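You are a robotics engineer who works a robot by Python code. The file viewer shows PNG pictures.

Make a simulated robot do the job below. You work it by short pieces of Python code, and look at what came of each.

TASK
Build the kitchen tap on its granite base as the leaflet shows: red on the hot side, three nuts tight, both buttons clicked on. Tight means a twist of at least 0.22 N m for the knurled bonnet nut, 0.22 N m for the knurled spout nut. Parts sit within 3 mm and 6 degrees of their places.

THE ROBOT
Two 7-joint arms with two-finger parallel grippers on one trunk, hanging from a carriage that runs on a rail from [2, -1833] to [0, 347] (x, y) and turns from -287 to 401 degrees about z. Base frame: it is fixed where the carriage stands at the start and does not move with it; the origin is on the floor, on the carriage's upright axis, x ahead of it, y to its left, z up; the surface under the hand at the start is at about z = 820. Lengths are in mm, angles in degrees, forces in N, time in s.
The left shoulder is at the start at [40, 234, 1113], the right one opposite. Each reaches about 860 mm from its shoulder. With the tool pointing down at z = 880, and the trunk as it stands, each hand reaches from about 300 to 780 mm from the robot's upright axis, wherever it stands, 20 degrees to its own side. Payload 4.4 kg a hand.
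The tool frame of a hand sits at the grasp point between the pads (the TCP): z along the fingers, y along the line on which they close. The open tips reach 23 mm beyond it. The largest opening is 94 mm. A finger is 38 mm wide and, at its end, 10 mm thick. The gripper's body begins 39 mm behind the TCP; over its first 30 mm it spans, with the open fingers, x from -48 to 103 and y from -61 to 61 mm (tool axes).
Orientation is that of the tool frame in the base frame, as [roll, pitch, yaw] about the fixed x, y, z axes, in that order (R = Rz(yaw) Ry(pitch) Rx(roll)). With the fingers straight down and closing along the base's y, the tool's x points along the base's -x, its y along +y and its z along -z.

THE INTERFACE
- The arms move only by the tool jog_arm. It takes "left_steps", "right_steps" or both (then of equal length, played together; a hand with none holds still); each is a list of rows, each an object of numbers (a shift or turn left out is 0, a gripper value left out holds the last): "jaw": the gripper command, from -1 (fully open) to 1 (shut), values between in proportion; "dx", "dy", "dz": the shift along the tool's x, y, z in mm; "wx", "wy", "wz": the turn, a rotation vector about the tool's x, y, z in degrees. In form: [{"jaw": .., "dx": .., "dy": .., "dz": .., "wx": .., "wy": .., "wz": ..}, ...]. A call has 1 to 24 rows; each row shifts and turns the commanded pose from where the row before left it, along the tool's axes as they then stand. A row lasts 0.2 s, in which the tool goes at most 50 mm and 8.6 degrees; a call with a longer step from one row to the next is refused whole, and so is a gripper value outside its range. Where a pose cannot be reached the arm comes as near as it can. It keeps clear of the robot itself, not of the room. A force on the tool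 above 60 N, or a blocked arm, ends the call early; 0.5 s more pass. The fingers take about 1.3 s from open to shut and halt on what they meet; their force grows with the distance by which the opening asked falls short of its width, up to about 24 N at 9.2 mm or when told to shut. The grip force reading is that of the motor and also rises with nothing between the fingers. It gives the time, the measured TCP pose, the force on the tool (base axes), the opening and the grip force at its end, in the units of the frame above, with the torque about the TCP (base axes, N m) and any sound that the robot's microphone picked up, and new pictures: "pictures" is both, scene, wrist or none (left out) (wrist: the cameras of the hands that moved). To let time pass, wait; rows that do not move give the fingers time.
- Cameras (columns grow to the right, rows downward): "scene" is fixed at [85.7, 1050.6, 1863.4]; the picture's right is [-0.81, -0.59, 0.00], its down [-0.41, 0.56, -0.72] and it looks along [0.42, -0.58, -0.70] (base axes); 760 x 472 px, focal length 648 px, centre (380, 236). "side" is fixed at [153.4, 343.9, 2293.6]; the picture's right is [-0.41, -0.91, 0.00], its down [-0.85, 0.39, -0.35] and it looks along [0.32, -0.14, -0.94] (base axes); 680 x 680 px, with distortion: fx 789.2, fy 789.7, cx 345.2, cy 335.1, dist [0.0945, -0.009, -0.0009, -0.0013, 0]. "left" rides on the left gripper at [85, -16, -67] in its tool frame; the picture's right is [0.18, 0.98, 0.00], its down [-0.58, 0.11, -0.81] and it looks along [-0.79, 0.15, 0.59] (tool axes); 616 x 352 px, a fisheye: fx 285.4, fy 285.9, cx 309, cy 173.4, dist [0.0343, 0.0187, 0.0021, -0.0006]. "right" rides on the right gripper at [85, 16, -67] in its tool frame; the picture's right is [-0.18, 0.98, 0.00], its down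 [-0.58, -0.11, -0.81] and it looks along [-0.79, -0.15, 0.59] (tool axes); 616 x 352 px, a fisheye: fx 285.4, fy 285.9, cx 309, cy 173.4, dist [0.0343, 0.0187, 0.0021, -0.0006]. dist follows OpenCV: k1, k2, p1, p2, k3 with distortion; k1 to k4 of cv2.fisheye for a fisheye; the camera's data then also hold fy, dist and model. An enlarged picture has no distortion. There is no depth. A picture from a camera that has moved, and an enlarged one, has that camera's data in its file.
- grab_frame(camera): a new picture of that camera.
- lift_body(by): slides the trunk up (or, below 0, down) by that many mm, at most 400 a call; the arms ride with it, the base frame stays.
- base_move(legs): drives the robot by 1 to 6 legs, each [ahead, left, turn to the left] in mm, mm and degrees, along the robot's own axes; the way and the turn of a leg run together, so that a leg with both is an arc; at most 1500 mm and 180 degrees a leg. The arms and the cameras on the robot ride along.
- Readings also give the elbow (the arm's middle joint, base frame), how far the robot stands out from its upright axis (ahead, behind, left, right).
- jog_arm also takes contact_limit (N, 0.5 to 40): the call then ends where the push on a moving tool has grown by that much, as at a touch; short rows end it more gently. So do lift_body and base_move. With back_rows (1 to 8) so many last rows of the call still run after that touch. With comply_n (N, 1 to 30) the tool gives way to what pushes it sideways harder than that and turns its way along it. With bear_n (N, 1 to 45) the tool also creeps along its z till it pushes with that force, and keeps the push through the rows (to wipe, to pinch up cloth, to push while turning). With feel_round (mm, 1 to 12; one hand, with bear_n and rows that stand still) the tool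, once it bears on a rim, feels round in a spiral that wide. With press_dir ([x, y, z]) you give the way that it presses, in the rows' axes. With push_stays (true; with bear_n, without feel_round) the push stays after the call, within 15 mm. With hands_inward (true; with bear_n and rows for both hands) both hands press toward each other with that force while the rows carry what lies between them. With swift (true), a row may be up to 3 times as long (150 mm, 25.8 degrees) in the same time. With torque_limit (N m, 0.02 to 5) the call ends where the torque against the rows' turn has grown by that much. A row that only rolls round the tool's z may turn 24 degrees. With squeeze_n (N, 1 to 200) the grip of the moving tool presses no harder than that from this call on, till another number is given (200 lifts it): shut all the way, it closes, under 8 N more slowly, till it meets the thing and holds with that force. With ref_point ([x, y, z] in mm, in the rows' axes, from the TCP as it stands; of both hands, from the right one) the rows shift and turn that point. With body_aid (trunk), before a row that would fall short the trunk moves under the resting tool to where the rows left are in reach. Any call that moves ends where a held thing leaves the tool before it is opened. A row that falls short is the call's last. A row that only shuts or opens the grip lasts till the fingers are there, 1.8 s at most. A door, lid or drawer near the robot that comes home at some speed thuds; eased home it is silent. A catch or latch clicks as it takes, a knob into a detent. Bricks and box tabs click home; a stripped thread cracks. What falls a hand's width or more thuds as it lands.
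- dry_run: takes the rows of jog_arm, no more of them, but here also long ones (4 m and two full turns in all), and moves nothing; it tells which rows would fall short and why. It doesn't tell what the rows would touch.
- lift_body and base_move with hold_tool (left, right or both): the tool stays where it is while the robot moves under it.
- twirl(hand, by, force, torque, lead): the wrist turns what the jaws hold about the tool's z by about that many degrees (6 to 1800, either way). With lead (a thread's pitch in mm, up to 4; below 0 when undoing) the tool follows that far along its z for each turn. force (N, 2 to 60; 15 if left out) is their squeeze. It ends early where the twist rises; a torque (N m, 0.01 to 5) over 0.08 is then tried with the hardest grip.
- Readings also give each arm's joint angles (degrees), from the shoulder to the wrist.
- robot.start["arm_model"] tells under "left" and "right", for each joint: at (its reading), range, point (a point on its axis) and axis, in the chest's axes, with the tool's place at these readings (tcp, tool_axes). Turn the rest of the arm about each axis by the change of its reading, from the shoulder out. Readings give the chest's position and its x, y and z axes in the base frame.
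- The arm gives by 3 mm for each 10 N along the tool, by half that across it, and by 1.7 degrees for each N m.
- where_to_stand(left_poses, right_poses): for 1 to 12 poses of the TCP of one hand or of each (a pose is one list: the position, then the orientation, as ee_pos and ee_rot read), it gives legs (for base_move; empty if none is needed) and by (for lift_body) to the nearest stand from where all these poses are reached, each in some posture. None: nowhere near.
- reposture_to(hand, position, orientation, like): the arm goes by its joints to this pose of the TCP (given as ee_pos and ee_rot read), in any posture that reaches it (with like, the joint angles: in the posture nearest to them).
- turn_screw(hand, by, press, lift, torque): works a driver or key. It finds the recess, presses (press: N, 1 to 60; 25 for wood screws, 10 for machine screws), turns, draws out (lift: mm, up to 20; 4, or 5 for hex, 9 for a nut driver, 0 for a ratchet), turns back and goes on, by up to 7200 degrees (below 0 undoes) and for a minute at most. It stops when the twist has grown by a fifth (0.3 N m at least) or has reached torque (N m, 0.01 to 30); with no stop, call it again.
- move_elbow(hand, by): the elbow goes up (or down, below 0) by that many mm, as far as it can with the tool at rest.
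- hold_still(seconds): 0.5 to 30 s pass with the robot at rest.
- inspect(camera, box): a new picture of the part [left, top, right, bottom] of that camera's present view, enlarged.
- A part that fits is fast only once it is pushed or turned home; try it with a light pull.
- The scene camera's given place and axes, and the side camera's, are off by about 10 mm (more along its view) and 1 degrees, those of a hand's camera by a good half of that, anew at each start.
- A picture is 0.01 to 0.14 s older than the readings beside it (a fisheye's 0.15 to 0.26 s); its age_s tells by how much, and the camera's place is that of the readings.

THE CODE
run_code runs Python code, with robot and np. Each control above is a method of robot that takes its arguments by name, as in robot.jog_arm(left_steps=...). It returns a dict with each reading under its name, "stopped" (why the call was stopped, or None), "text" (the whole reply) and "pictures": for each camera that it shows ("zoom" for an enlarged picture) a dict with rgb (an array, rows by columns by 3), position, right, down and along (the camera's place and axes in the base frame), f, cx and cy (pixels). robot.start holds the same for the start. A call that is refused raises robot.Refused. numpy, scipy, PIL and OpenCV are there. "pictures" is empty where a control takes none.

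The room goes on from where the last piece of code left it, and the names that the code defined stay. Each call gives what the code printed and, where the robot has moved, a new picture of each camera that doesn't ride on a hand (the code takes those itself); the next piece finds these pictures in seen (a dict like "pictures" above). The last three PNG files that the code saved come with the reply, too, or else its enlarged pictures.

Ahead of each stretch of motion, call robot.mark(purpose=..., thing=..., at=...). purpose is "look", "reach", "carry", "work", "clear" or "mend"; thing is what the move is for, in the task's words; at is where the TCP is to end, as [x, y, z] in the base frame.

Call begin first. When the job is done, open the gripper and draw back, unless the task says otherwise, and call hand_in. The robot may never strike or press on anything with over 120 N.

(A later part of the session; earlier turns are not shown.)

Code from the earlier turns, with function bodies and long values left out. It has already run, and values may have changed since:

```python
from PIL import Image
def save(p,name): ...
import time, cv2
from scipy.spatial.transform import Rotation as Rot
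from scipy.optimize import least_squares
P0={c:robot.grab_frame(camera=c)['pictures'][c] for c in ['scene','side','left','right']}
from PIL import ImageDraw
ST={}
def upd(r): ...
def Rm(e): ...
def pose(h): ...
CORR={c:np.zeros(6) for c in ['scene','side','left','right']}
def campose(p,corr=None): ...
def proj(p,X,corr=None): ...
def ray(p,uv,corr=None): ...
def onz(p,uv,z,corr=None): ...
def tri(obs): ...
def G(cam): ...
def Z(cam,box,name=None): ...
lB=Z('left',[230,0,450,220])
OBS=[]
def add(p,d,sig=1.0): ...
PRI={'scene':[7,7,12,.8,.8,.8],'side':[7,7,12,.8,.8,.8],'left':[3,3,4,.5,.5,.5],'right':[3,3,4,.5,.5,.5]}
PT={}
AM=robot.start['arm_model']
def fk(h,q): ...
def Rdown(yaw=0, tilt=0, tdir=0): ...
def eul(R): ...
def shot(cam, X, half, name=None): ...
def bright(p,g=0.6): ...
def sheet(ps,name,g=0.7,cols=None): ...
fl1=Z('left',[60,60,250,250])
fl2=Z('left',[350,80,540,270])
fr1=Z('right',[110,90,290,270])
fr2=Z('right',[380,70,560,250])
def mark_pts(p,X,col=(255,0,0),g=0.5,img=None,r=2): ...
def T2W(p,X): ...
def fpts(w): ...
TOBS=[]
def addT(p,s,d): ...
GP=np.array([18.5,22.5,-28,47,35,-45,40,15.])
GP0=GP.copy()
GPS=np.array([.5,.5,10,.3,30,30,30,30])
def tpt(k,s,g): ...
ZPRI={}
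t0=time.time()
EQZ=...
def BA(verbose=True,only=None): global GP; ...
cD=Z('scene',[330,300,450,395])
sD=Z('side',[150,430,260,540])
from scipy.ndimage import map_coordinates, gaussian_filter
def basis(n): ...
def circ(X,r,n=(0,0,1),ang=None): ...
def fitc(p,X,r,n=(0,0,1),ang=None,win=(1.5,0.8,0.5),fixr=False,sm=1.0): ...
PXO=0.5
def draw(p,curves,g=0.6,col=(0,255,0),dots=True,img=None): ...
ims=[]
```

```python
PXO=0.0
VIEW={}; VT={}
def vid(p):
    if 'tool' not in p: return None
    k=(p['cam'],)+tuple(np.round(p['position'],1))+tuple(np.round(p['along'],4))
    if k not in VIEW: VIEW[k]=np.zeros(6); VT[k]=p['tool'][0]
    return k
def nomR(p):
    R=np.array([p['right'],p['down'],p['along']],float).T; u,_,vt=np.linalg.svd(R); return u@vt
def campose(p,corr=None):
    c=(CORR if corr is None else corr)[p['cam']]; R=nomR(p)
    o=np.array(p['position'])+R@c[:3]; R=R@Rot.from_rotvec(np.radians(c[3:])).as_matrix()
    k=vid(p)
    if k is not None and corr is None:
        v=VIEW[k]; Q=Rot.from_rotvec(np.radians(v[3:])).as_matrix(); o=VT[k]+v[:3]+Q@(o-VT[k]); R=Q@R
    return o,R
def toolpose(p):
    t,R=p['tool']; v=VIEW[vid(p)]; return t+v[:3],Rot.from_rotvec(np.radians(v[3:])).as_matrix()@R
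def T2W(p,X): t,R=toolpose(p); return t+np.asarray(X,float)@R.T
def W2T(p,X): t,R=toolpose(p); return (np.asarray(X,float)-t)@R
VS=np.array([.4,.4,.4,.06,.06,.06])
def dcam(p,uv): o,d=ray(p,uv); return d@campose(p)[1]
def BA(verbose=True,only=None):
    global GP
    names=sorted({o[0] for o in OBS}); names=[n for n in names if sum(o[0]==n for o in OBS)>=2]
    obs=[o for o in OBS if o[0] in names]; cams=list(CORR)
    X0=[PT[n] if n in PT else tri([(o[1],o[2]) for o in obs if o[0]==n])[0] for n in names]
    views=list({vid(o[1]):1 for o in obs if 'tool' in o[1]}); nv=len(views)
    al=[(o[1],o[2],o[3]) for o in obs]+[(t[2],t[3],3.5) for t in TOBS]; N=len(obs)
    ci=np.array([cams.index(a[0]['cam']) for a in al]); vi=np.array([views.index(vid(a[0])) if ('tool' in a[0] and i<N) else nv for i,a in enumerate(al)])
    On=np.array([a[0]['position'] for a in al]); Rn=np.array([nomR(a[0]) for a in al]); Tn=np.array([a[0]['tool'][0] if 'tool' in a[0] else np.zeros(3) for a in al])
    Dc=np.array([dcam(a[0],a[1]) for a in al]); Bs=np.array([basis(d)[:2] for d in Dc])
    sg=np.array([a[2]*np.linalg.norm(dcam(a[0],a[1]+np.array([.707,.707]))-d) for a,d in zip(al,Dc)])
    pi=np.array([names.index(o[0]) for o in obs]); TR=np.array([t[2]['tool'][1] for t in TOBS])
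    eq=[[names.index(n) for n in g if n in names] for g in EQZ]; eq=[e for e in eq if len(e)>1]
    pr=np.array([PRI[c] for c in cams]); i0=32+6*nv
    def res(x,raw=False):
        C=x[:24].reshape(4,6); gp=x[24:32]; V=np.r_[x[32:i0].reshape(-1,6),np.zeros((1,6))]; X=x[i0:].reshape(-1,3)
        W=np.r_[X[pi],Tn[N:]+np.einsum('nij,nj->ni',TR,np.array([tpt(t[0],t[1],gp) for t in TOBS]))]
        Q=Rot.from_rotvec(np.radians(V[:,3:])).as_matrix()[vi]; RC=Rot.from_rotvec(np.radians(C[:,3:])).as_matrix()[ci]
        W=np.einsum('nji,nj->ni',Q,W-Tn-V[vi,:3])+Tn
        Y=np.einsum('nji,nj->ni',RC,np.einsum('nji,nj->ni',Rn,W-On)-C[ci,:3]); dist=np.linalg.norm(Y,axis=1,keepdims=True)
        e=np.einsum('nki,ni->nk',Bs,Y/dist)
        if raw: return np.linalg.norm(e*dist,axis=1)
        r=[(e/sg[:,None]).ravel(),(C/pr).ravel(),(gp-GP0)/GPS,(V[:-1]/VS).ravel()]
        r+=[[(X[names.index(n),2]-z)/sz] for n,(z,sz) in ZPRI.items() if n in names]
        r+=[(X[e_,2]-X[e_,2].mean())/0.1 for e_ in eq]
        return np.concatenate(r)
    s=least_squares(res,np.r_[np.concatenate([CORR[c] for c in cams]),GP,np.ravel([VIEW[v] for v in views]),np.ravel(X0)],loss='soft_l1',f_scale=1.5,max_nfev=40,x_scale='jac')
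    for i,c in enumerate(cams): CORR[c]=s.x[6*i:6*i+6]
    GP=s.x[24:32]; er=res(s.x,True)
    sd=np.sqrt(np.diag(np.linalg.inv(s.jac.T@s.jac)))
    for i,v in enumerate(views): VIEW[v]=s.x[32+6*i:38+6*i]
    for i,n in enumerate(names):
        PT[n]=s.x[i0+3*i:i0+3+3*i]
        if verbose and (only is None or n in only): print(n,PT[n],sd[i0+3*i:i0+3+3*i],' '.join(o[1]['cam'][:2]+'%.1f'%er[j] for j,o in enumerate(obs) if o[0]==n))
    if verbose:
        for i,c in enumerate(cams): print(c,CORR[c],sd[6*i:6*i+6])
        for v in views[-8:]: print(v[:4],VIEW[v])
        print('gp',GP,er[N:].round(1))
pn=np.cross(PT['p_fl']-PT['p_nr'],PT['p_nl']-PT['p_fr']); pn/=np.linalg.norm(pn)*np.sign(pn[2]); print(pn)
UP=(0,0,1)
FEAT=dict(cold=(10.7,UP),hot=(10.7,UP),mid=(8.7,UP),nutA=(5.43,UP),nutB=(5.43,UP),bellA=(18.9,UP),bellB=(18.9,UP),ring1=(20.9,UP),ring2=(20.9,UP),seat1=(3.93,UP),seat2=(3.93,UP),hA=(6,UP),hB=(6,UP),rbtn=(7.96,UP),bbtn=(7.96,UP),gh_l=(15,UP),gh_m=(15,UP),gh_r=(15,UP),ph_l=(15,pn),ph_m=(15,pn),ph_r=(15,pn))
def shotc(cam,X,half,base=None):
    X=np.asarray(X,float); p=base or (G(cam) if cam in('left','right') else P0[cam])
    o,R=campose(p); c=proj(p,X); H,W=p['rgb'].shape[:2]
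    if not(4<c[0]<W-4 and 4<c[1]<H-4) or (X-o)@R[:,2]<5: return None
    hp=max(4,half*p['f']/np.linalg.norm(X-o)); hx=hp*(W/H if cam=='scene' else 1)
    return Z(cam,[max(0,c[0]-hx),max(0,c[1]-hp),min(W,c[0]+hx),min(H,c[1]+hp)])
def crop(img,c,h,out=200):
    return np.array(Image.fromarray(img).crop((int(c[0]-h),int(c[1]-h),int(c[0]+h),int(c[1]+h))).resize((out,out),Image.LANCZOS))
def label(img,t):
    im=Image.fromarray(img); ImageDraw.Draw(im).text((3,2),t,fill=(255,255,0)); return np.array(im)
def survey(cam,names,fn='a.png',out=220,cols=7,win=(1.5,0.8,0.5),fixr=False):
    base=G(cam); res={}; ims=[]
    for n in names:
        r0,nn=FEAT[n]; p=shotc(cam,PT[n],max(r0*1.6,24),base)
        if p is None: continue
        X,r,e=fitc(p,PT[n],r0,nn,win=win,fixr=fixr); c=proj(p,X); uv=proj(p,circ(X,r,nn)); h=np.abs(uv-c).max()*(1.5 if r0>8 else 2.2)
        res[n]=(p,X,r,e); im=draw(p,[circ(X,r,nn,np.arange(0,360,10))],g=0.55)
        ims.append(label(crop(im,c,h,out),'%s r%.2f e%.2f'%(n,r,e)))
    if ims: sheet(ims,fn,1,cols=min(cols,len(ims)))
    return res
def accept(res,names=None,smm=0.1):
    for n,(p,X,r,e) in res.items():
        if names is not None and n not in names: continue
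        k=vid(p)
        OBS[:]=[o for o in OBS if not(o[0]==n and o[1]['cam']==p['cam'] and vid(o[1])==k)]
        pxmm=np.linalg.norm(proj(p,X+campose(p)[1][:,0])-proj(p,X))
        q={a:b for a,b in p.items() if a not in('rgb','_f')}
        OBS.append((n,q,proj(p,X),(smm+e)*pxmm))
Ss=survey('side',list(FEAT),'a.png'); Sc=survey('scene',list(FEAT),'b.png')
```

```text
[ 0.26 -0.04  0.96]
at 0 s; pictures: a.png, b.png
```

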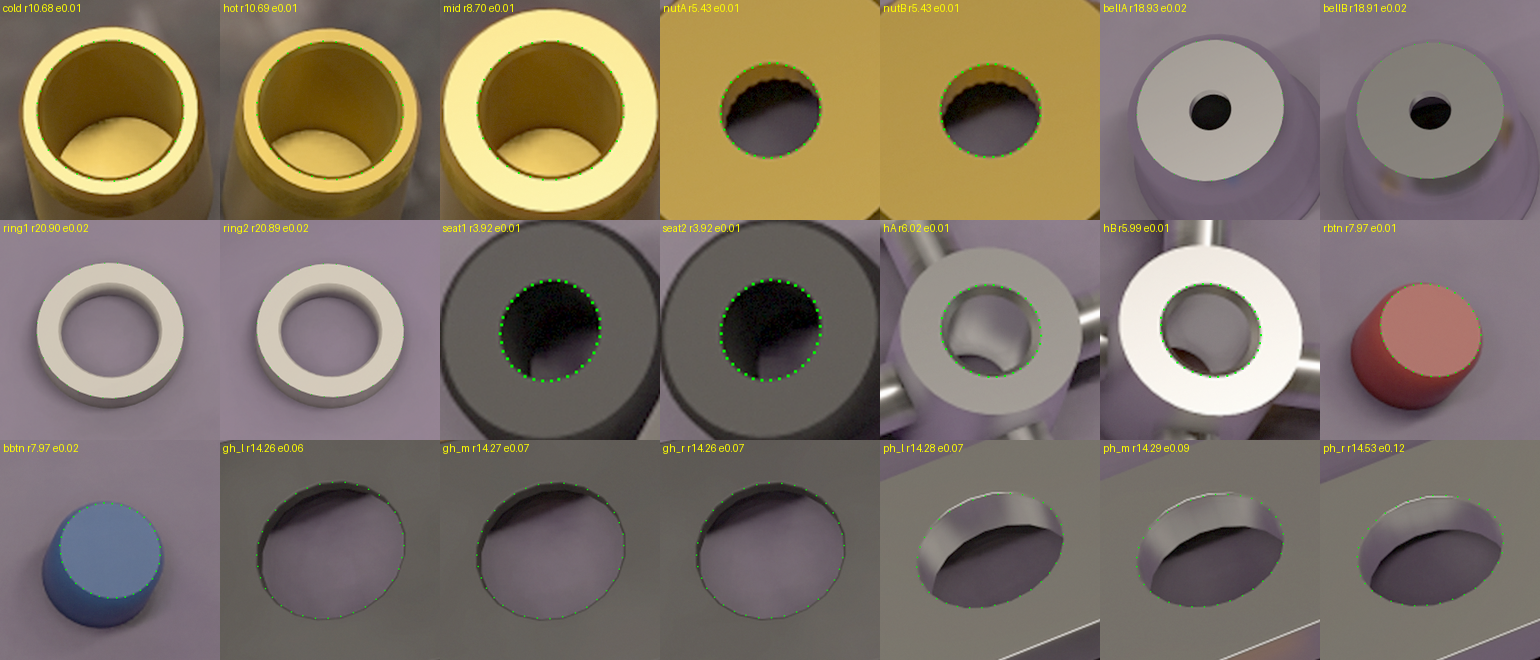

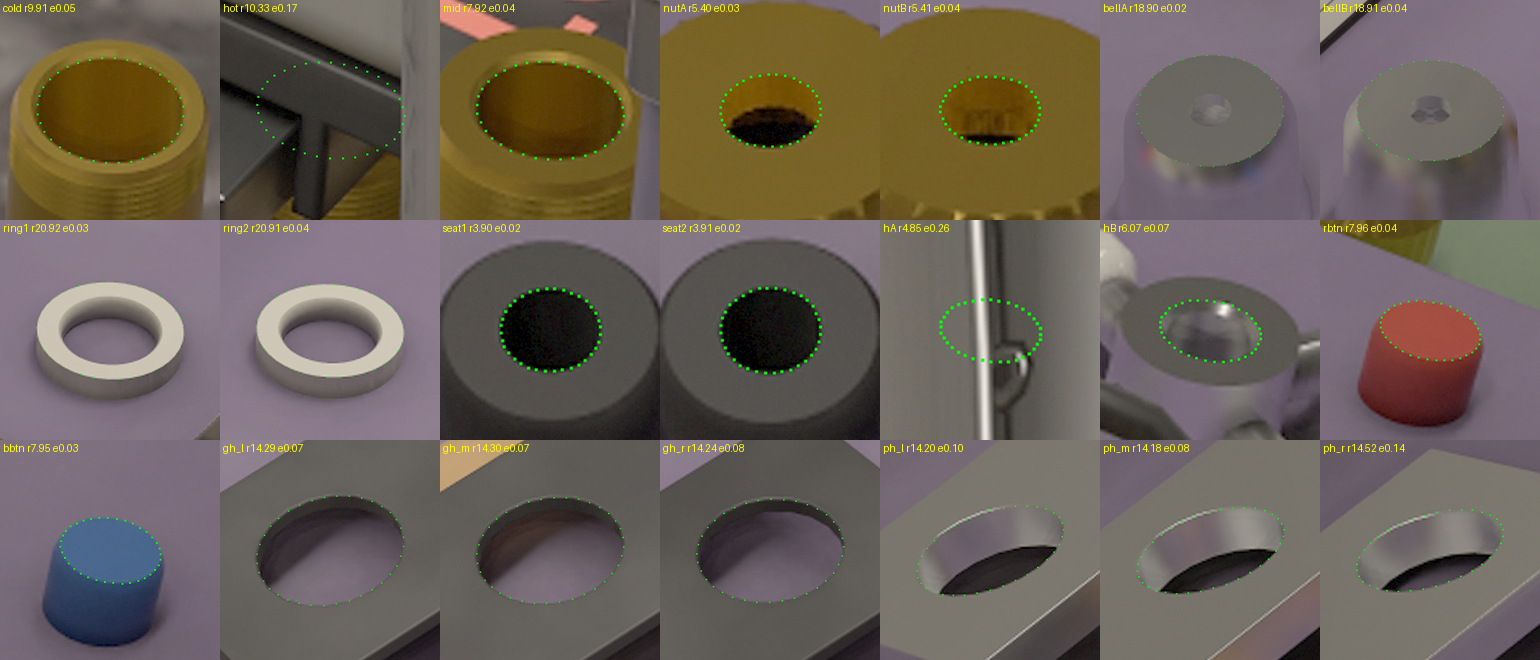

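```python
Sl=survey('left',list(FEAT),'a.png'); Sr=survey('right',list(FEAT),'b.png')
```

```text
at 0 s; pictures: a.png, b.png
```

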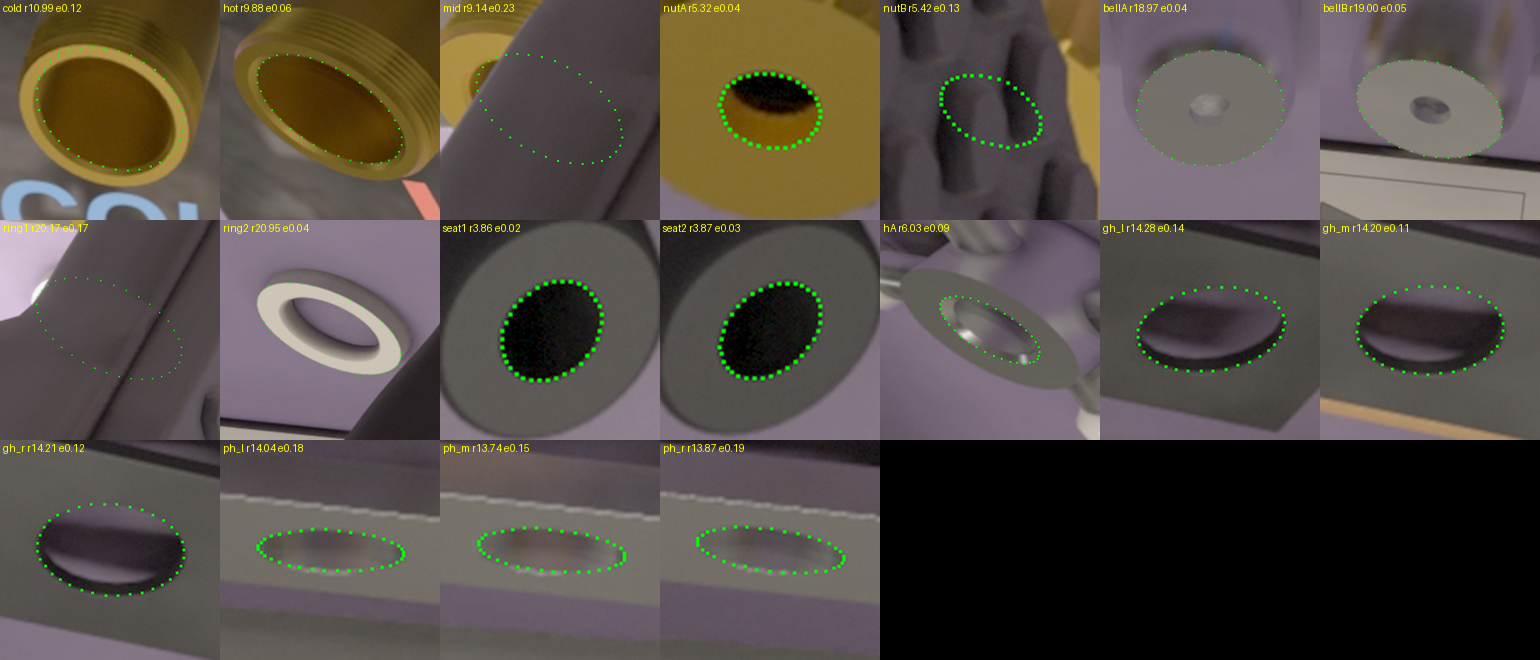

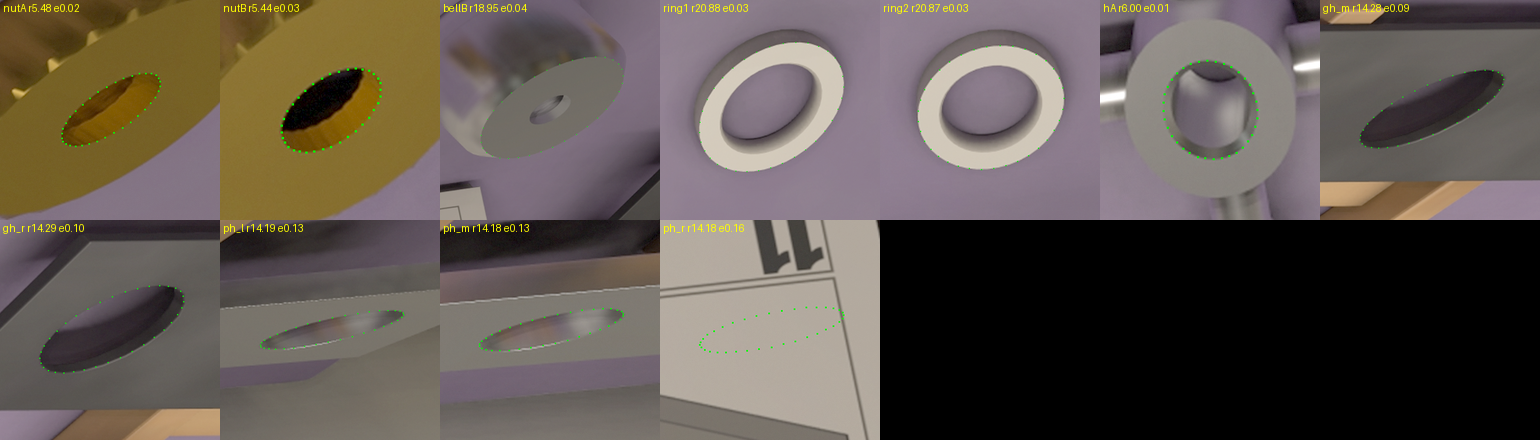

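```python
OBS[:]=[(o[0],o[1],o[2],o[3]*2.0) for o in OBS if o[0]!='b_fl' or o[1]['cam'] in('side','scene')]
accept(Ss,[n for n in Ss if n!='ph_r']); accept(Sc,[n for n in Sc if n not in('hot','hA','cold','mid','hB','ph_r')])
accept(Sl,['nutA','bellA','bellB','ring2','seat1','seat2','hA','gh_l','gh_m','gh_r']); accept(Sr,['nutA','nutB','bellB','ring1','ring2','hA','gh_m','gh_r'])
for k in('gh_l','gh_m','gh_r'): FEAT[k]=(14.27,UP)
for k in('ph_l','ph_m','ph_r'): FEAT[k]=(14.27,pn)
t0=time.time();BA();print(time.time()-t0)
```

```text
b_fl [649.92 304.6  848.86] [1.61 1.17 1.66] si0.5 sc0.4
b_fr [650.36 -31.62 848.86] [1.67 1.2  1.66] si1.0 ri1.1 le0.9
b_nl [513.91 303.06 848.87] [1.52 1.28 1.66] sc0.9 le1.5
b_nr [514.74 -31.37 848.86] [1.23 0.97 1.66] si0.9 ri0.3 le0.4
bbtn [487.72 -86.79 832.09] [1.09 0.66 1.4 ] si0.0 sc0.0
bellA [635.96 385.08 860.49] [1.18 0.74 1.35] si0.1 sc0.0 le0.1
bellB [737.15 214.5  860.45] [1.3  0.59 1.35] si0.0 sc0.0 le0.1 ri0.1
blue [500.51 401.19 881.62] [1.25 1.02 1.65] le0.5 sc0.3
cold [581.93 237.64 890.  ] [1.09 0.5  1.56] sc1.0 ri1.9 le1.9 si0.0
g_fl [883.97 547.01 837.88] [1.99 1.45 1.54] si0.8 sc0.4 le1.0
g_fr [838.3  288.18 837.88] [1.74 1.05 1.54] si0.5 sc0.3 le0.6
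g_nl [829.75 555.75 837.88] [1.85 1.41 1.54] si0.1 sc0.6 le1.3
g_nr [783.68 297.88 837.88] [1.64 0.99 1.54] si0.6 sc1.1 le0.7
gh_l [852.37 522.07 837.88] [1.69 1.19 1.54] si0.0 sc0.0 le0.1
gh_m [834.9  422.15 837.89] [1.6  0.99 1.54] si0.1 sc0.1 le0.0 ri0.0
gh_r [817.38 322.3  837.89] [1.51 0.81 1.53] si0.1 sc0.0 le0.0 ri0.1
green [439.71  30.79 851.32] [1.33 1.9  2.96] si1.3 le0.5 sc2.5
hA [ 635.17 -114.73  839.05] [1.25 0.67 1.4 ] si0.0 le0.0 ri0.0
hB [ 502.85 -246.57  839.05] [1.19 0.94 1.4 ] sc1.3 si0.0
hot [582.49  34.74 890.  ] [1.1  0.52 1.57] ri1.3 le1.0 si0.0
mid [582.18 136.26 925.32] [1.07 0.47 1.69] sc2.9 ri0.9 si0.0
nutA [701.21 294.43 835.56] [1.3  0.65 1.39] si0.1 sc0.0 le0.1 ri0.0
nutB [708.68 137.08 835.56] [1.28 0.52 1.38] si0.0 sc0.0 ri0.0
p_fl [982.03 543.2  840.72] [2.38 1.52 2.32] si0.1 sc0.2 le0.1
p_fr [992.17 279.81 827.  ] [2.5  1.28 2.47] si0.4 sc0.0 le0.5
p_nl [928.65 539.59 856.06] [2.22 1.46 2.23] si0.2 sc0.4 le0.5
p_nr [940.2  277.32 839.57] [2.38 1.23 2.45] si0.4 sc0.8 le1.1
ph_l [956.71 511.72 847.45] [1.91 1.28 1.72] le0.3 si0.0 sc0.0
ph_m [960.98 410.6  841.78] [1.88 1.11 1.71] le0.4 si0.0 sc0.0
ph_r [965.65 309.39 836.16] [2.41 1.25 2.41] si0.4 sc0.3 le0.7
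rbtn [ 453.73 -345.78  832.1 ] [1.27 1.17 1.41] si0.0 sc0.0
red [719.77 477.54 881.62] [1.65 1.14 1.65] si0.2 sc0.5 le0.5
ring1 [708.59  57.33 826.55] [1.3  0.52 1.41] si0.0 sc0.0 ri0.0
ring2 [741.15 -43.38 826.55] [1.4  0.63 1.42] si0.0 sc0.0 le0.0 ri0.0
seat1 [502.   456.22 835.02] [1.12 0.83 1.34] si0.0 sc0.0 le0.0
seat2 [501.08 512.24 835.02] [1.17 0.95 1.34] si0.0 sc0.0 le0.0
scene [-4.68  5.13  2.43 -0.27  0.33 -0.28] [2.11 1.92 2.86 0.08 0.1  0.1 ]
side [-2.01 -4.48  7.72  0.02 -0.26 -0.44] [2.81 3.41 2.47 0.14 0.11 0.1 ]
left [ 2.96  0.79 10.44  0.28  0.66  0.61] [0.27 0.55 0.91 0.13 0.1  0.08]
right [-3.7  -0.89 -6.56 -0.05 -0.46 -0.15] [0.29 0.6  1.01 0.17 0.11 0.09]
('left', np.float64(335.5), np.float64(304.8), np.float64(1221.8)) [-0.06  0.02 -0.24  0.03 -0.01 -0.01]
('right', np.float64(502.3), np.float64(-62.9), np.float64(1155.1)) [ 0.03 -0.03  0.26 -0.   -0.    0.01]
gp [ 18.21  22.47 -27.28  47.09  23.8  -46.14  39.15  21.53] [0.6 0.5 0.6 0.1 0.2 0.8 0.5 0.6 0.1 0.1 0.8 0.8 0.3 0.1 0.1 0.7 0.4 0.4 0.1 0.1]
0.9281682968139648
at 0 s; pictures: none, as the robot has not moved
```

```python
def jaw(w): return float(np.clip(1-w/47.,-1,1))
def rv(R): return np.degrees(Rot.from_matrix(R).as_rotvec())
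def dense(p0,R0,wps):
    # wps: dict(p,R,w(opening),v(mm/row),r(blend)); returns dense arrays
    P=[np.array(p0,float)];Rs=[R0];V=[];B=[0];Wd=[None]
    for w in wps:
        P.append(np.array(w.get('p',P[-1]),float)); Rs.append(w.get('R',Rs[-1])); V.append(w.get('v',40)); B.append(w.get('r',30)); Wd.append(w.get('w'))
    n=len(wps); L=[max(np.linalg.norm(P[i+1]-P[i]),1e-6) for i in range(n)]
    def lin(u):
        i=min(int(u),n-1); f=u-i
        return P[i]+f*(P[i+1]-P[i]), Rs[i]@Rot.from_rotvec(np.radians(rv(Rs[i].T@Rs[i+1]))*f).as_matrix()
    U=np.linspace(0,n,120*n+1); out=[]
    for u in U:
        p,R=lin(u); j=int(round(u))
        if 0<j<n and B[j]>0:
            a=min(B[j]/L[j-1],.5); b=min(B[j]/L[j],.5)
            if j-a<u<j+b:
                t=(u-(j-a))/(2*a) if u<j else .5+(u-j)/(2*b)
                pa,Ra=lin(j-a); pb,Rb=lin(j+b)
                p=(1-t)**2*pa+2*t*(1-t)*P[j]+t*t*pb
                R=Rs[j]@Rot.from_rotvec(np.radians((1-t)**2*rv(Rs[j].T@Ra)+t*t*rv(Rs[j].T@Rb))).as_matrix()
        out.append((p,R,min(int(u-1e-9),n-1) if u>0 else 0))
    return out,V,Wd
def plan(p0,R0,wps,wmax=7.5,acc=14.):
    D,V,Wd=dense(p0,R0,wps)
    dl=np.array([np.linalg.norm(D[i+1][0]-D[i][0]) for i in range(len(D)-1)]); da=np.array([np.linalg.norm(rv(D[i][1].T@D[i+1][1])) for i in range(len(D)-1)])
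    ds=np.maximum(np.hypot(dl,da*4),1e-6); vm=np.array([min(V[D[i+1][2]]*ds[i]/max(dl[i],1e-9),wmax*ds[i]/max(da[i],1e-9),60) for i in range(len(ds))])
    v=np.r_[0,np.minimum(vm[:-1],vm[1:]),0]
    for i in range(len(ds)): v[i+1]=min(v[i+1],np.sqrt(v[i]**2+2*acc*ds[i]))
    for i in range(len(ds)-1,-1,-1): v[i]=min(v[i],np.sqrt(v[i+1]**2+2*acc*ds[i]))
    T=np.r_[0,np.cumsum(2*ds/(v[:-1]+v[1:]+1e-9))]; N=max(1,int(np.ceil(T[-1])))
    poses=[(np.array(p0,float),R0,None)]; seen_=-1
    for k in range(1,N+1):
        x=np.interp(k*T[-1]/N,T,np.arange(len(T))); i=min(int(x),len(D)-2); f=x-i
        p=D[i][0]*(1-f)+D[i+1][0]*f; R=D[i][1]@Rot.from_rotvec(np.radians(rv(D[i][1].T@D[i+1][1]))*f).as_matrix()
        w=None
        for s in range(seen_+1,D[i+1][2]+1):
            if Wd[s+1] is not None: w=Wd[s+1]
        seen_=D[i+1][2]; poses.append((p,R,w))
    rows=[]
    for a,b in zip(poses[:-1],poses[1:]):
        d=a[1].T@(b[0]-a[0]); w=rv(a[1].T@b[1]); row={k:round(float(x),3) for k,x in zip(['dx','dy','dz','wx','wy','wz'],np.r_[d,w])}
        if b[2] is not None: row['jaw']=jaw(b[2])
        rows.append(row)
    return rows,poses
def Rz(a): return Rot.from_euler('z',a,degrees=True).as_matrix()
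def longrows(p0,R0,wps):
    rows=[];p,R=np.array(p0,float),R0
    for w in wps:
        q=np.array(w.get('p',p),float); Q=w.get('R',R); rows.append({k:float(x) for k,x in zip(['dx','dy','dz','wx','wy','wz'],np.r_[R.T@(q-p),rv(R.T@Q)])}); p,R=q,Q
    return rows
def dry_at(h,stand,wps):
    # stand=(y,heading,chest z): the same rows as seen from that stand
    c0=np.array(ST['chest position']); A0=np.array(ST['chest axes']).T; c1=np.array([0,stand[0],stand[2]]); A1=Rz(stand[1])
    p,R=pose(h); p=c1+A1@A0.T@(p-c0); R=A1@A0.T@R
    return robot.dry_run(**{h+'_steps':longrows(p,R,wps)})
def ik(h,stand,p,R,q0=None,wq=0.02):
    c1=np.array([0,stand[0],stand[2]]); A1=Rz(stand[1]); p=A1.T@(np.array(p)-c1); R=A1.T@R
    q0=np.array(ST[h+'_joint angles'] if q0 is None else q0,float); lo,hi=np.array(AM[h]['range']).T; q0=np.clip(q0,lo+.1,hi-.1)
    def f(q): a,b,_=fk(h,q); return np.r_[a-p,rv(R.T@b)*5,(q-q0)*wq]
    s=least_squares(f,q0,bounds=(lo,hi)); return s.x,np.linalg.norm(s.fun[:6]),fk(h,s.x)[2]@A1.T+c1
S1=(345,-75,1013)
for yaw,gy in((-100,80),(80,-80)):
    g=PT['gh_m']+gy*np.array([.172,.985,0])
    wps=[dict(p=g+[0,0,100],R=Rdown(yaw)),dict(p=g+[0,0,17]),dict(p=g+[0,0,150]),dict(p=[582,136+gy,980],R=Rdown(yaw+10)),dict(p=[582,136+gy,873])]
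    r=dry_at('left',S1,wps); print(yaw,r['text'])
for yaw in(-88,92):
  for tilt in(0,2,4,6):
    R=Rdown(yaw,tilt,0); tip=np.array([942.5,410,825]); 
    r=dry_at('left',S1,[dict(p=[800,410,930],R=R),dict(p=tip-23*R[:,2]+[0,0,30]),dict(p=tip-23*R[:,2])]); print(yaw,tilt,r['text'])
```

```text
-100 left hand would fall short: row 1, 2, 3, 4, 5 (row 1: joint 1, 6 at its end (1 is at the shoulder); short by 477.0 mm and 18.0 degrees; another posture of the arm reaches the last pose; with body_aid the robot looks for a place from which the rows are in reach)
80 left hand would fall short: row 4 (row 4: joint 7 at its end (1 is at the shoulder); short by 117.0 mm and 3.0 degrees; another posture of the arm reaches the last pose; with body_aid the robot looks for a place from which the rows are in reach)
-88 0 left hand would fall short: row 2, 3 (row 2: the arm is stretched; short by 8.0 mm and 0.0 degrees; no clear posture reaches the last pose from here; it does with the tool turned by [25.0, 16.0, 0.0] degrees about the base axes; with body_aid the robot looks for a place from which the rows are in reach)
-88 2 every row is in reach
-88 4 left hand would fall short: row 1, 2, 3 (row 1: joint 6 at its end (1 is at the shoulder); short by 379.0 mm and 9.0 degrees; another posture of the arm reaches the last pose; with body_aid the robot looks for a place from which the rows are in reach)
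-88 6 left hand would fall short: row 1, 2, 3 (row 1: joint 6 at its end (1 is at the shoulder); short by 379.0 mm and 10.0 degrees; another posture of the arm reaches the last pose; with body_aid the robot looks for a place from which the rows are in reach)
92 0 left hand would fall short: row 2, 3 (row 2: the arm is stretched; short by 6.0 mm and 0.0 degrees; no clear posture reaches the last pose from here; it does with the tool turned by [29.0, -7.0, 0.0] degrees about the base axes; with body_aid the robot looks for a place from which the rows are in reach)
92 2 every row is in reach
92 4 every row is in reach
92 6 every row is in reach
at 0 s; pictures: scene, side
```

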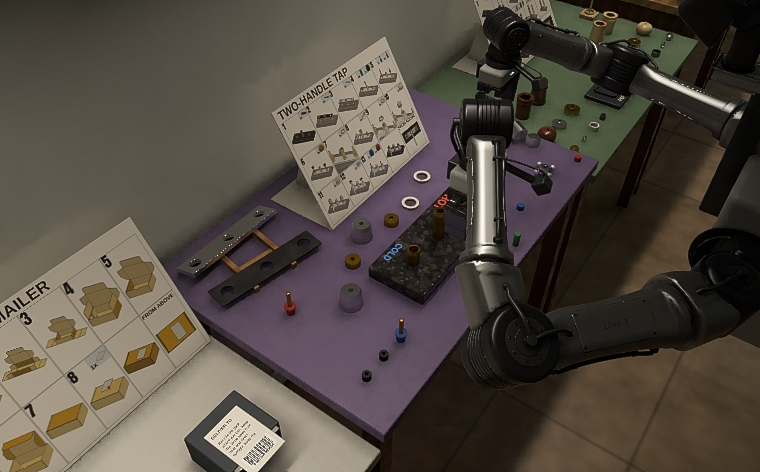

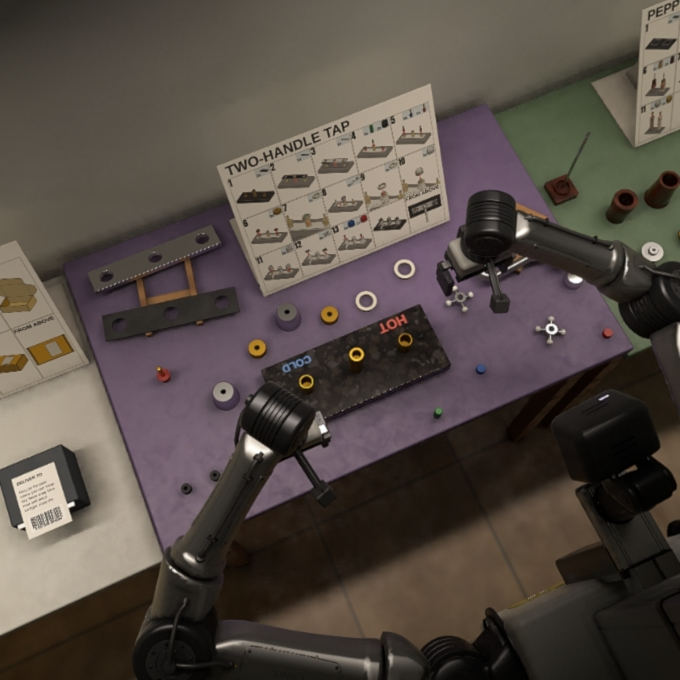

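```python
import io,contextlib
def seq(tilt,hd):
    g=PT['gh_m']+85*np.array([.172,.985,0]); R=Rdown(-88,tilt,0); tip=np.array([942.5,410,825]); t=tip-23*R[:,2]
    return [dict(p=g+[-20,0,100],R=Rdown(-100)),dict(p=g+[0,0,17]),dict(p=g+[0,0,120]),dict(p=[582,221,980],R=Rdown(-90)),dict(p=[582,221,873]),dict(p=[582,221,970]),
      dict(p=[850,410,930],R=R),dict(p=t+[0,0,40]),dict(p=t),dict(p=t-[30,0,0]),dict(p=t+[-50,0,80]),dict(p=[582,136,990],R=Rdown(-90)),dict(p=[582,136,885])]
for hd in(-55,-60,-65,-70,-75):
  for cz in (1013,1063):
    best=None
    for tilt in(2,3,4,5,6,8,10,12):
        R=Rdown(-88,tilt,0); w=np.array([942.5,410,825])-185*R[:,2]; sh=np.array([0,345,cz])+Rz(hd)@np.array([40,234.4,0])
        if np.linalg.norm(w-sh)<700: best=tilt;break
    r=dry_at('left',(345,hd,cz),seq(best,hd)); print(hd,cz,best,r['text'][:230])
```

```text
-55 1013 10 every row is in reach
-55 1063 10 every row is in reach
-60 1013 8 every row is in reach
-60 1063 8 every row is in reach
-65 1013 5 every row is in reach
-65 1063 5 every row is in reach
-70 1013 3 left hand would fall short: row 1, 2, 3, 4 (row 1: joint 6 at its end (1 is at the shoulder); short by 421.0 mm and 21.0 degrees; another posture of the arm reaches the last pose; with body_aid the robot looks for a place from whi
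-70 1063 4 every row is in reach
-75 1013 3 left hand would fall short: row 1, 2, 3, 4, 5 (row 1: joint 1, 6 at its end (1 is at the shoulder); short by 470.0 mm and 18.0 degrees; another posture of the arm reaches the last pose; with body_aid the robot looks for a place fr
-75 1063 3 every row is in reach
at 0 s; pictures: scene, side
```

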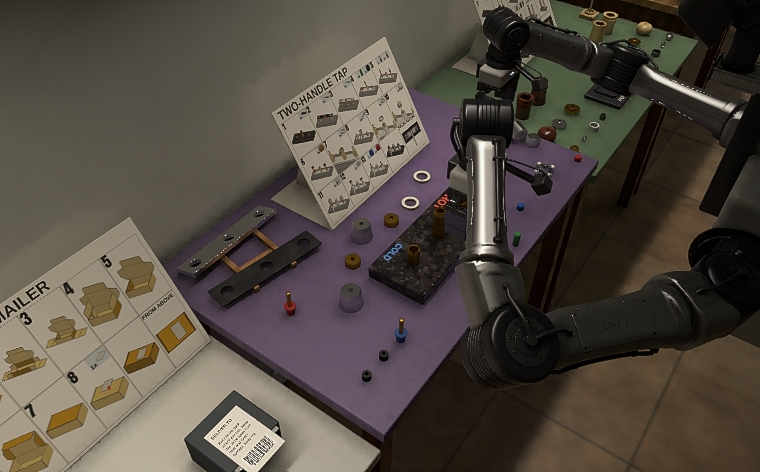

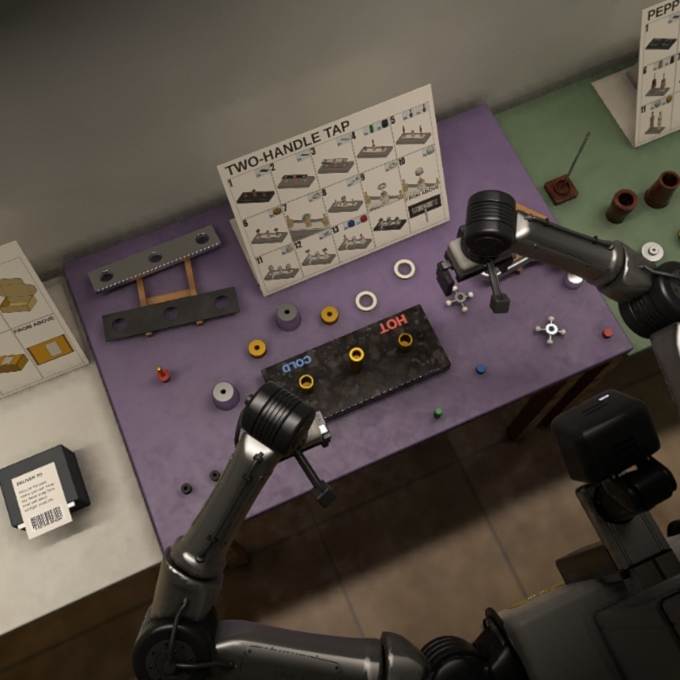

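```python
sp_r=[Z('right',[100,15,175,90]),Z('right',[200,25,275,100]),Z('right',[150,40,250,140])]
sheet(sp_r,'a.png',0.7)
def show(r,h=None):
    upd(r)
    for k in([h] if h else['left','right']):
        print('t %.1f'%r['t'],k,'pos',np.array(r[k+'_ee_pos']),'rot',np.array(r[k+'_ee_rot']),'F',np.array(r[k+'_force']),'T',np.array(r[k+'_wrist_torque']),'w',r[k+'_grip_width'],'gf',r[k+'_gripper_force'],'q',np.array(r[k+'_joint angles']).round(0))
    ex=[l for l in r['text'].split('\n') if l and not l.startswith(('t:','left_','right_','trunk travel','robot x','stands out','chest '))]
    if r.get('stopped'): print('STOPPED',r['stopped'])
    if ex: print('  >>',ex)
    return r
robot.mark(purpose='reach',thing='gasket',at=[849,506,854])
r=show(robot.base_move(legs=[[0,344,0],[0,0,-73]])); print(r['robot x, y, heading'],r['chest position'])
r=show(robot.lift_body(by=-52)); print(r['robot x, y, heading'],r['chest position'])
```

```text
t 5.2 left pos [ 432.1   40.2 1153.6] rot [-180.     0.   107.5] F [ 0.8 -0.1  0.2] T [ 0.   -0.01 -0.01] w 94.0 gf 0.0 q [ 103.   61.  -71.  113.  109. -115.   57.]
t 5.2 right pos [ 101.9 -238.8 1088.4] rot [180.    0.  107.5] F [ 0.1 -0.1  0.8] T [ 0.02 -0.02 -0.01] w 93.7 gf 0.0 q [  88.   17.  -63.   78.   82. -115.   59.]
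[-4.2, 340.5, -72.5] [0.5, 344.1, 1113.5]
t 6.5 left pos [ 432.7   40.8 1101.3] rot [-180.     0.   107.6] F [0.2 0.  0.3] T [-0.01 -0.02 -0.01] w 94.0 gf 0.0 q [ 104.   61.  -71.  113.  110. -115.   57.]
t 6.5 right pos [ 101.4 -239.6 1037.1] rot [180.    0.1 107.6] F [ 0.9 -0.3  0.1] T [-0.01 -0.02 -0.01] w 93.7 gf 0.1 q [  89.   17.  -63.   78.   82. -115.   59.]
[-4.2, 340.4, -72.4] [0.2, 343.9, 1058.7]
at 6 s; pictures: scene, side, a.png
```

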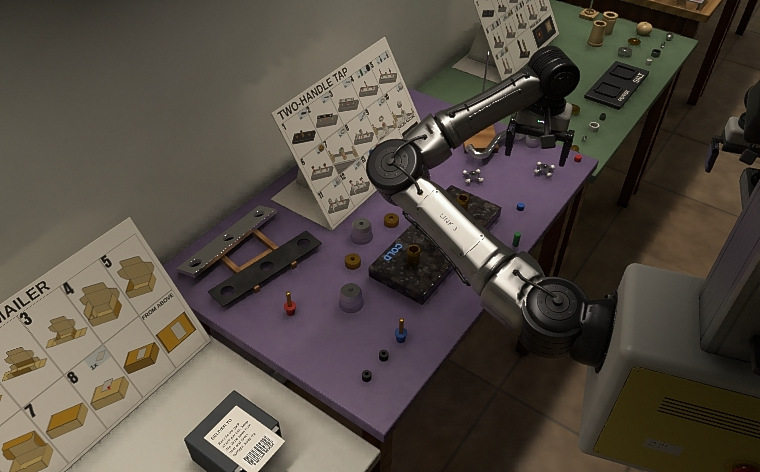

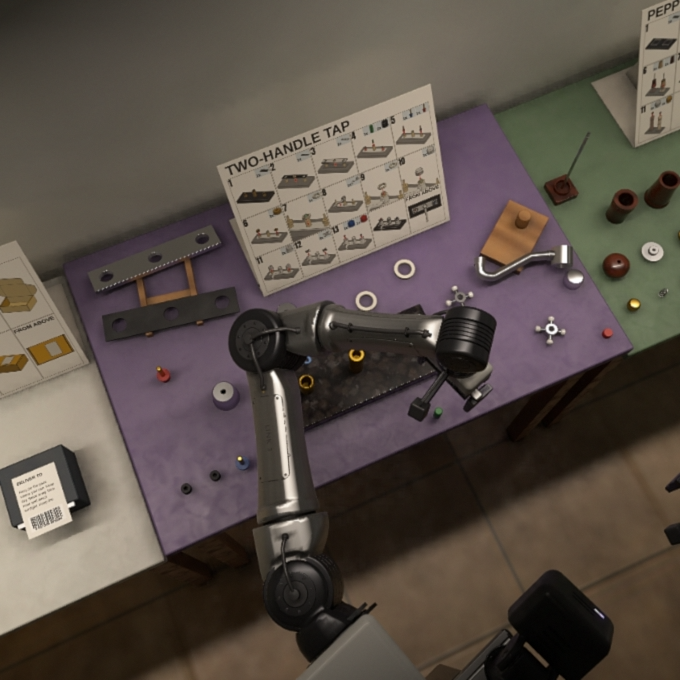

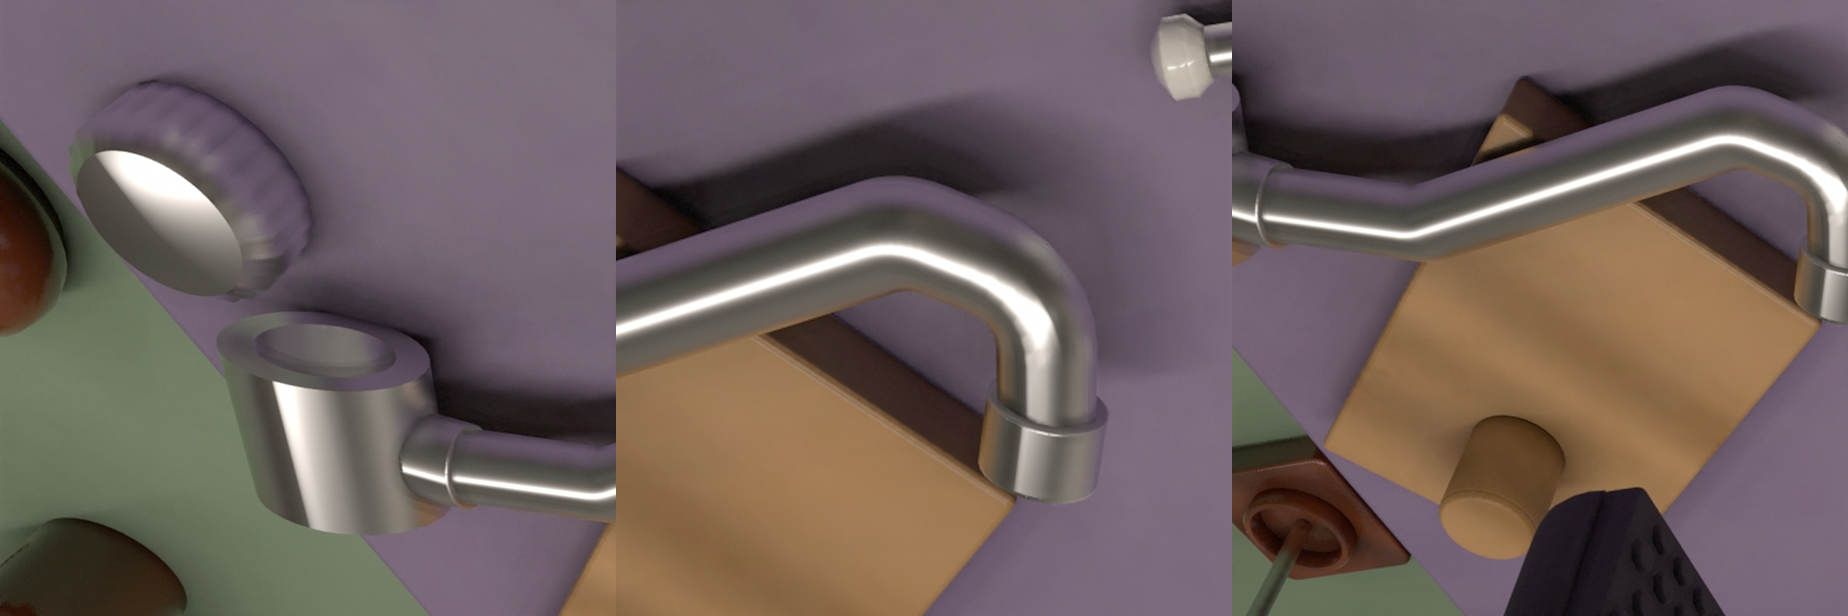

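```python
Sl=survey('left',list(FEAT),'a.png')
Sc=survey('scene',['hot','hA','hB','mid'],'b.png')
sp_s=Z('side',[470,190,590,310]); sp_c=Z('scene',[450,110,560,180])
sheet([sp_s,sp_c],'c.png',0.7)
```

```text
at 6 s; pictures: a.png, b.png, c.png
```

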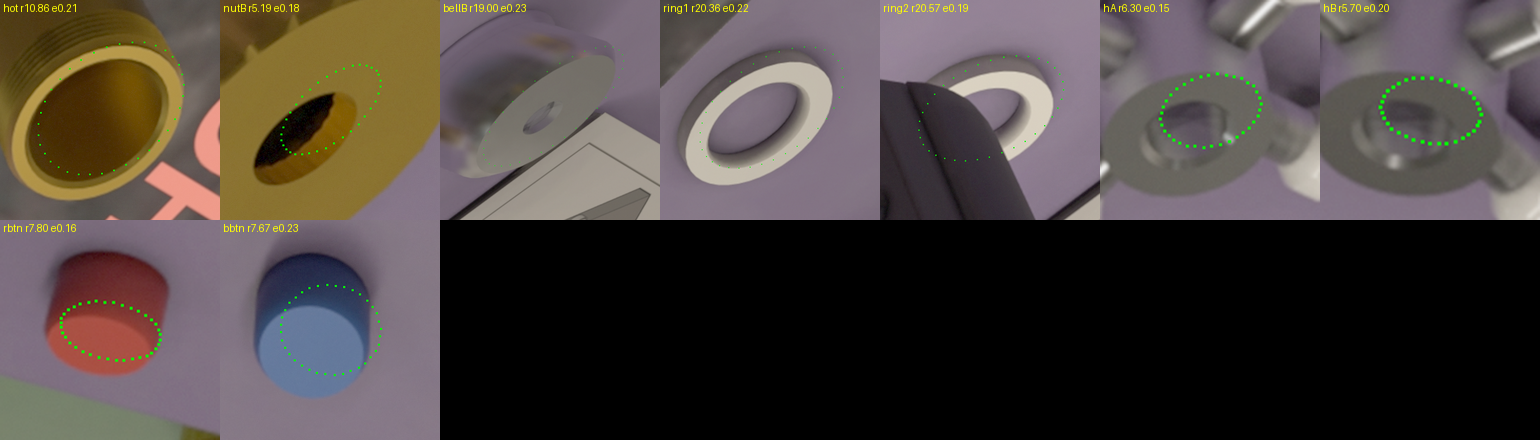

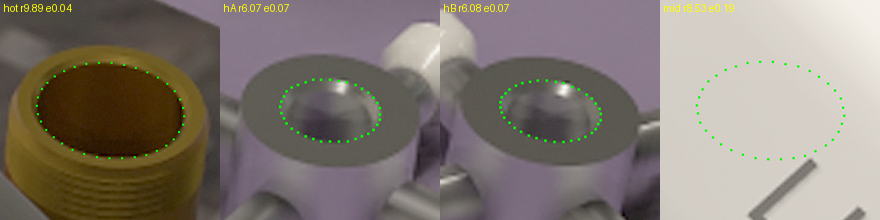

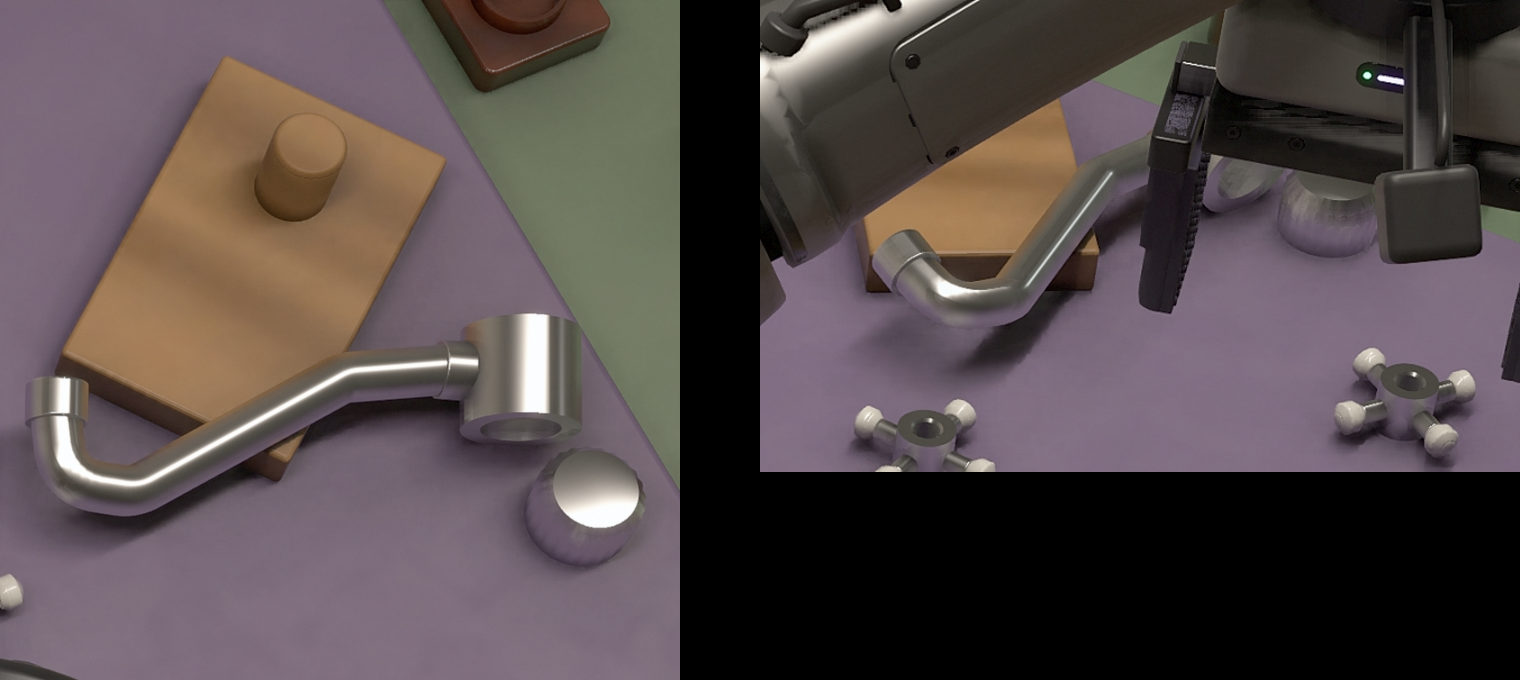

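```python
def coarse(p,X,r,n=UP,rng=8,step=0.5,ang=None):
    f=np.stack([gaussian_filter((p['rgb'][...,k]/255.)**0.6,2.0) for k in range(3)],-1)
    gy,gx=np.gradient(f,axis=(0,1)); e1,e2,_=basis(n)
    ang=np.arange(0,360,6) if ang is None else np.asarray(ang)
    C=circ(X,r,n,ang); uv=proj(p,C); tn=proj(p,circ(X,r,n,ang+1))-uv; nr=np.c_[tn[:,1],-tn[:,0]]; nr/=np.linalg.norm(nr,axis=1,keepdims=True)
    s=np.arange(-rng,rng+.01,step); A,B=np.meshgrid(s,s); off=A.reshape(-1,1)*e1+B.reshape(-1,1)*e2
    U=np.round(proj(p,C[None]+off[:,None])-.5).astype(int); H,W=f.shape[:2]; u=np.clip(U[...,0],0,W-1); v=np.clip(U[...,1],0,H-1)
    g=np.linalg.norm(gx[v,u]*nr[None,:,0,None]+gy[v,u]*nr[None,:,1,None],axis=-1); sc=np.sqrt(g).mean(1)
    return np.asarray(X)+off[sc.argmax()]
def survey(cam,names,fn='a.png',out=220,cols=7,win=(0.9,0.6,0.4),fixr=False,rng=7):
    base=G(cam); res={}; ims=[]
    for n in names:
        r0,nn=FEAT[n]; p=shotc(cam,PT[n],max(r0*1.6,24),base)
        if p is None: continue
        X=coarse(p,PT[n],r0,nn,rng) if rng else PT[n]
        X,r,e=fitc(p,X,r0,nn,win=win,fixr=fixr); c=proj(p,X); uv=proj(p,circ(X,r,nn)); h=np.abs(uv-c).max()*(1.5 if r0>8 else 2.2)
        res[n]=(p,X,r,e); im=draw(p,[circ(X,r,nn,np.arange(0,360,10))],g=0.55); d=X-PT[n]
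        ims.append(label(crop(im,c,h,out),'%s r%.2f e%.2f d%.1f,%.1f'%(n,r,e,d[0],d[1])))
    if ims: sheet(ims,fn,1,cols=min(cols,len(ims)))
    return res
accept(Sc,['hA','hB'],0.15)
Sl=survey('left',list(FEAT),'a.png',rng=10)
for n,(p,X,r,e) in Sl.items(): print(n,X-PT[n],round(r,2),round(e,2))
print(Sl['hot'][0]['position'],ST['left_ee_pos'])
```

```text
hot [ 0.19 -4.9   0.  ] 10.8 0.02
nutB [ 1.04 -3.98  0.  ] 5.45 0.03
bellB [ 1.43 -3.33  0.  ] 19.14 0.06
ring1 [ 0.88 -4.58  0.  ] 21.14 0.03
ring2 [ 1.1  -5.39  0.  ] 21.22 0.06
hA [ 9.4  -0.71  0.  ] 5.96 0.13
hB [10.86 10.99  0.  ] 6.14 0.15
rbtn [-1.09 -5.99  0.  ] 7.98 0.07
bbtn [-0.88 -5.19  0.  ] 8.03 0.02
[ 392.   115.5 1170.5] [432.7, 40.8, 1101.3]
at 6 s; pictures: a.png
```

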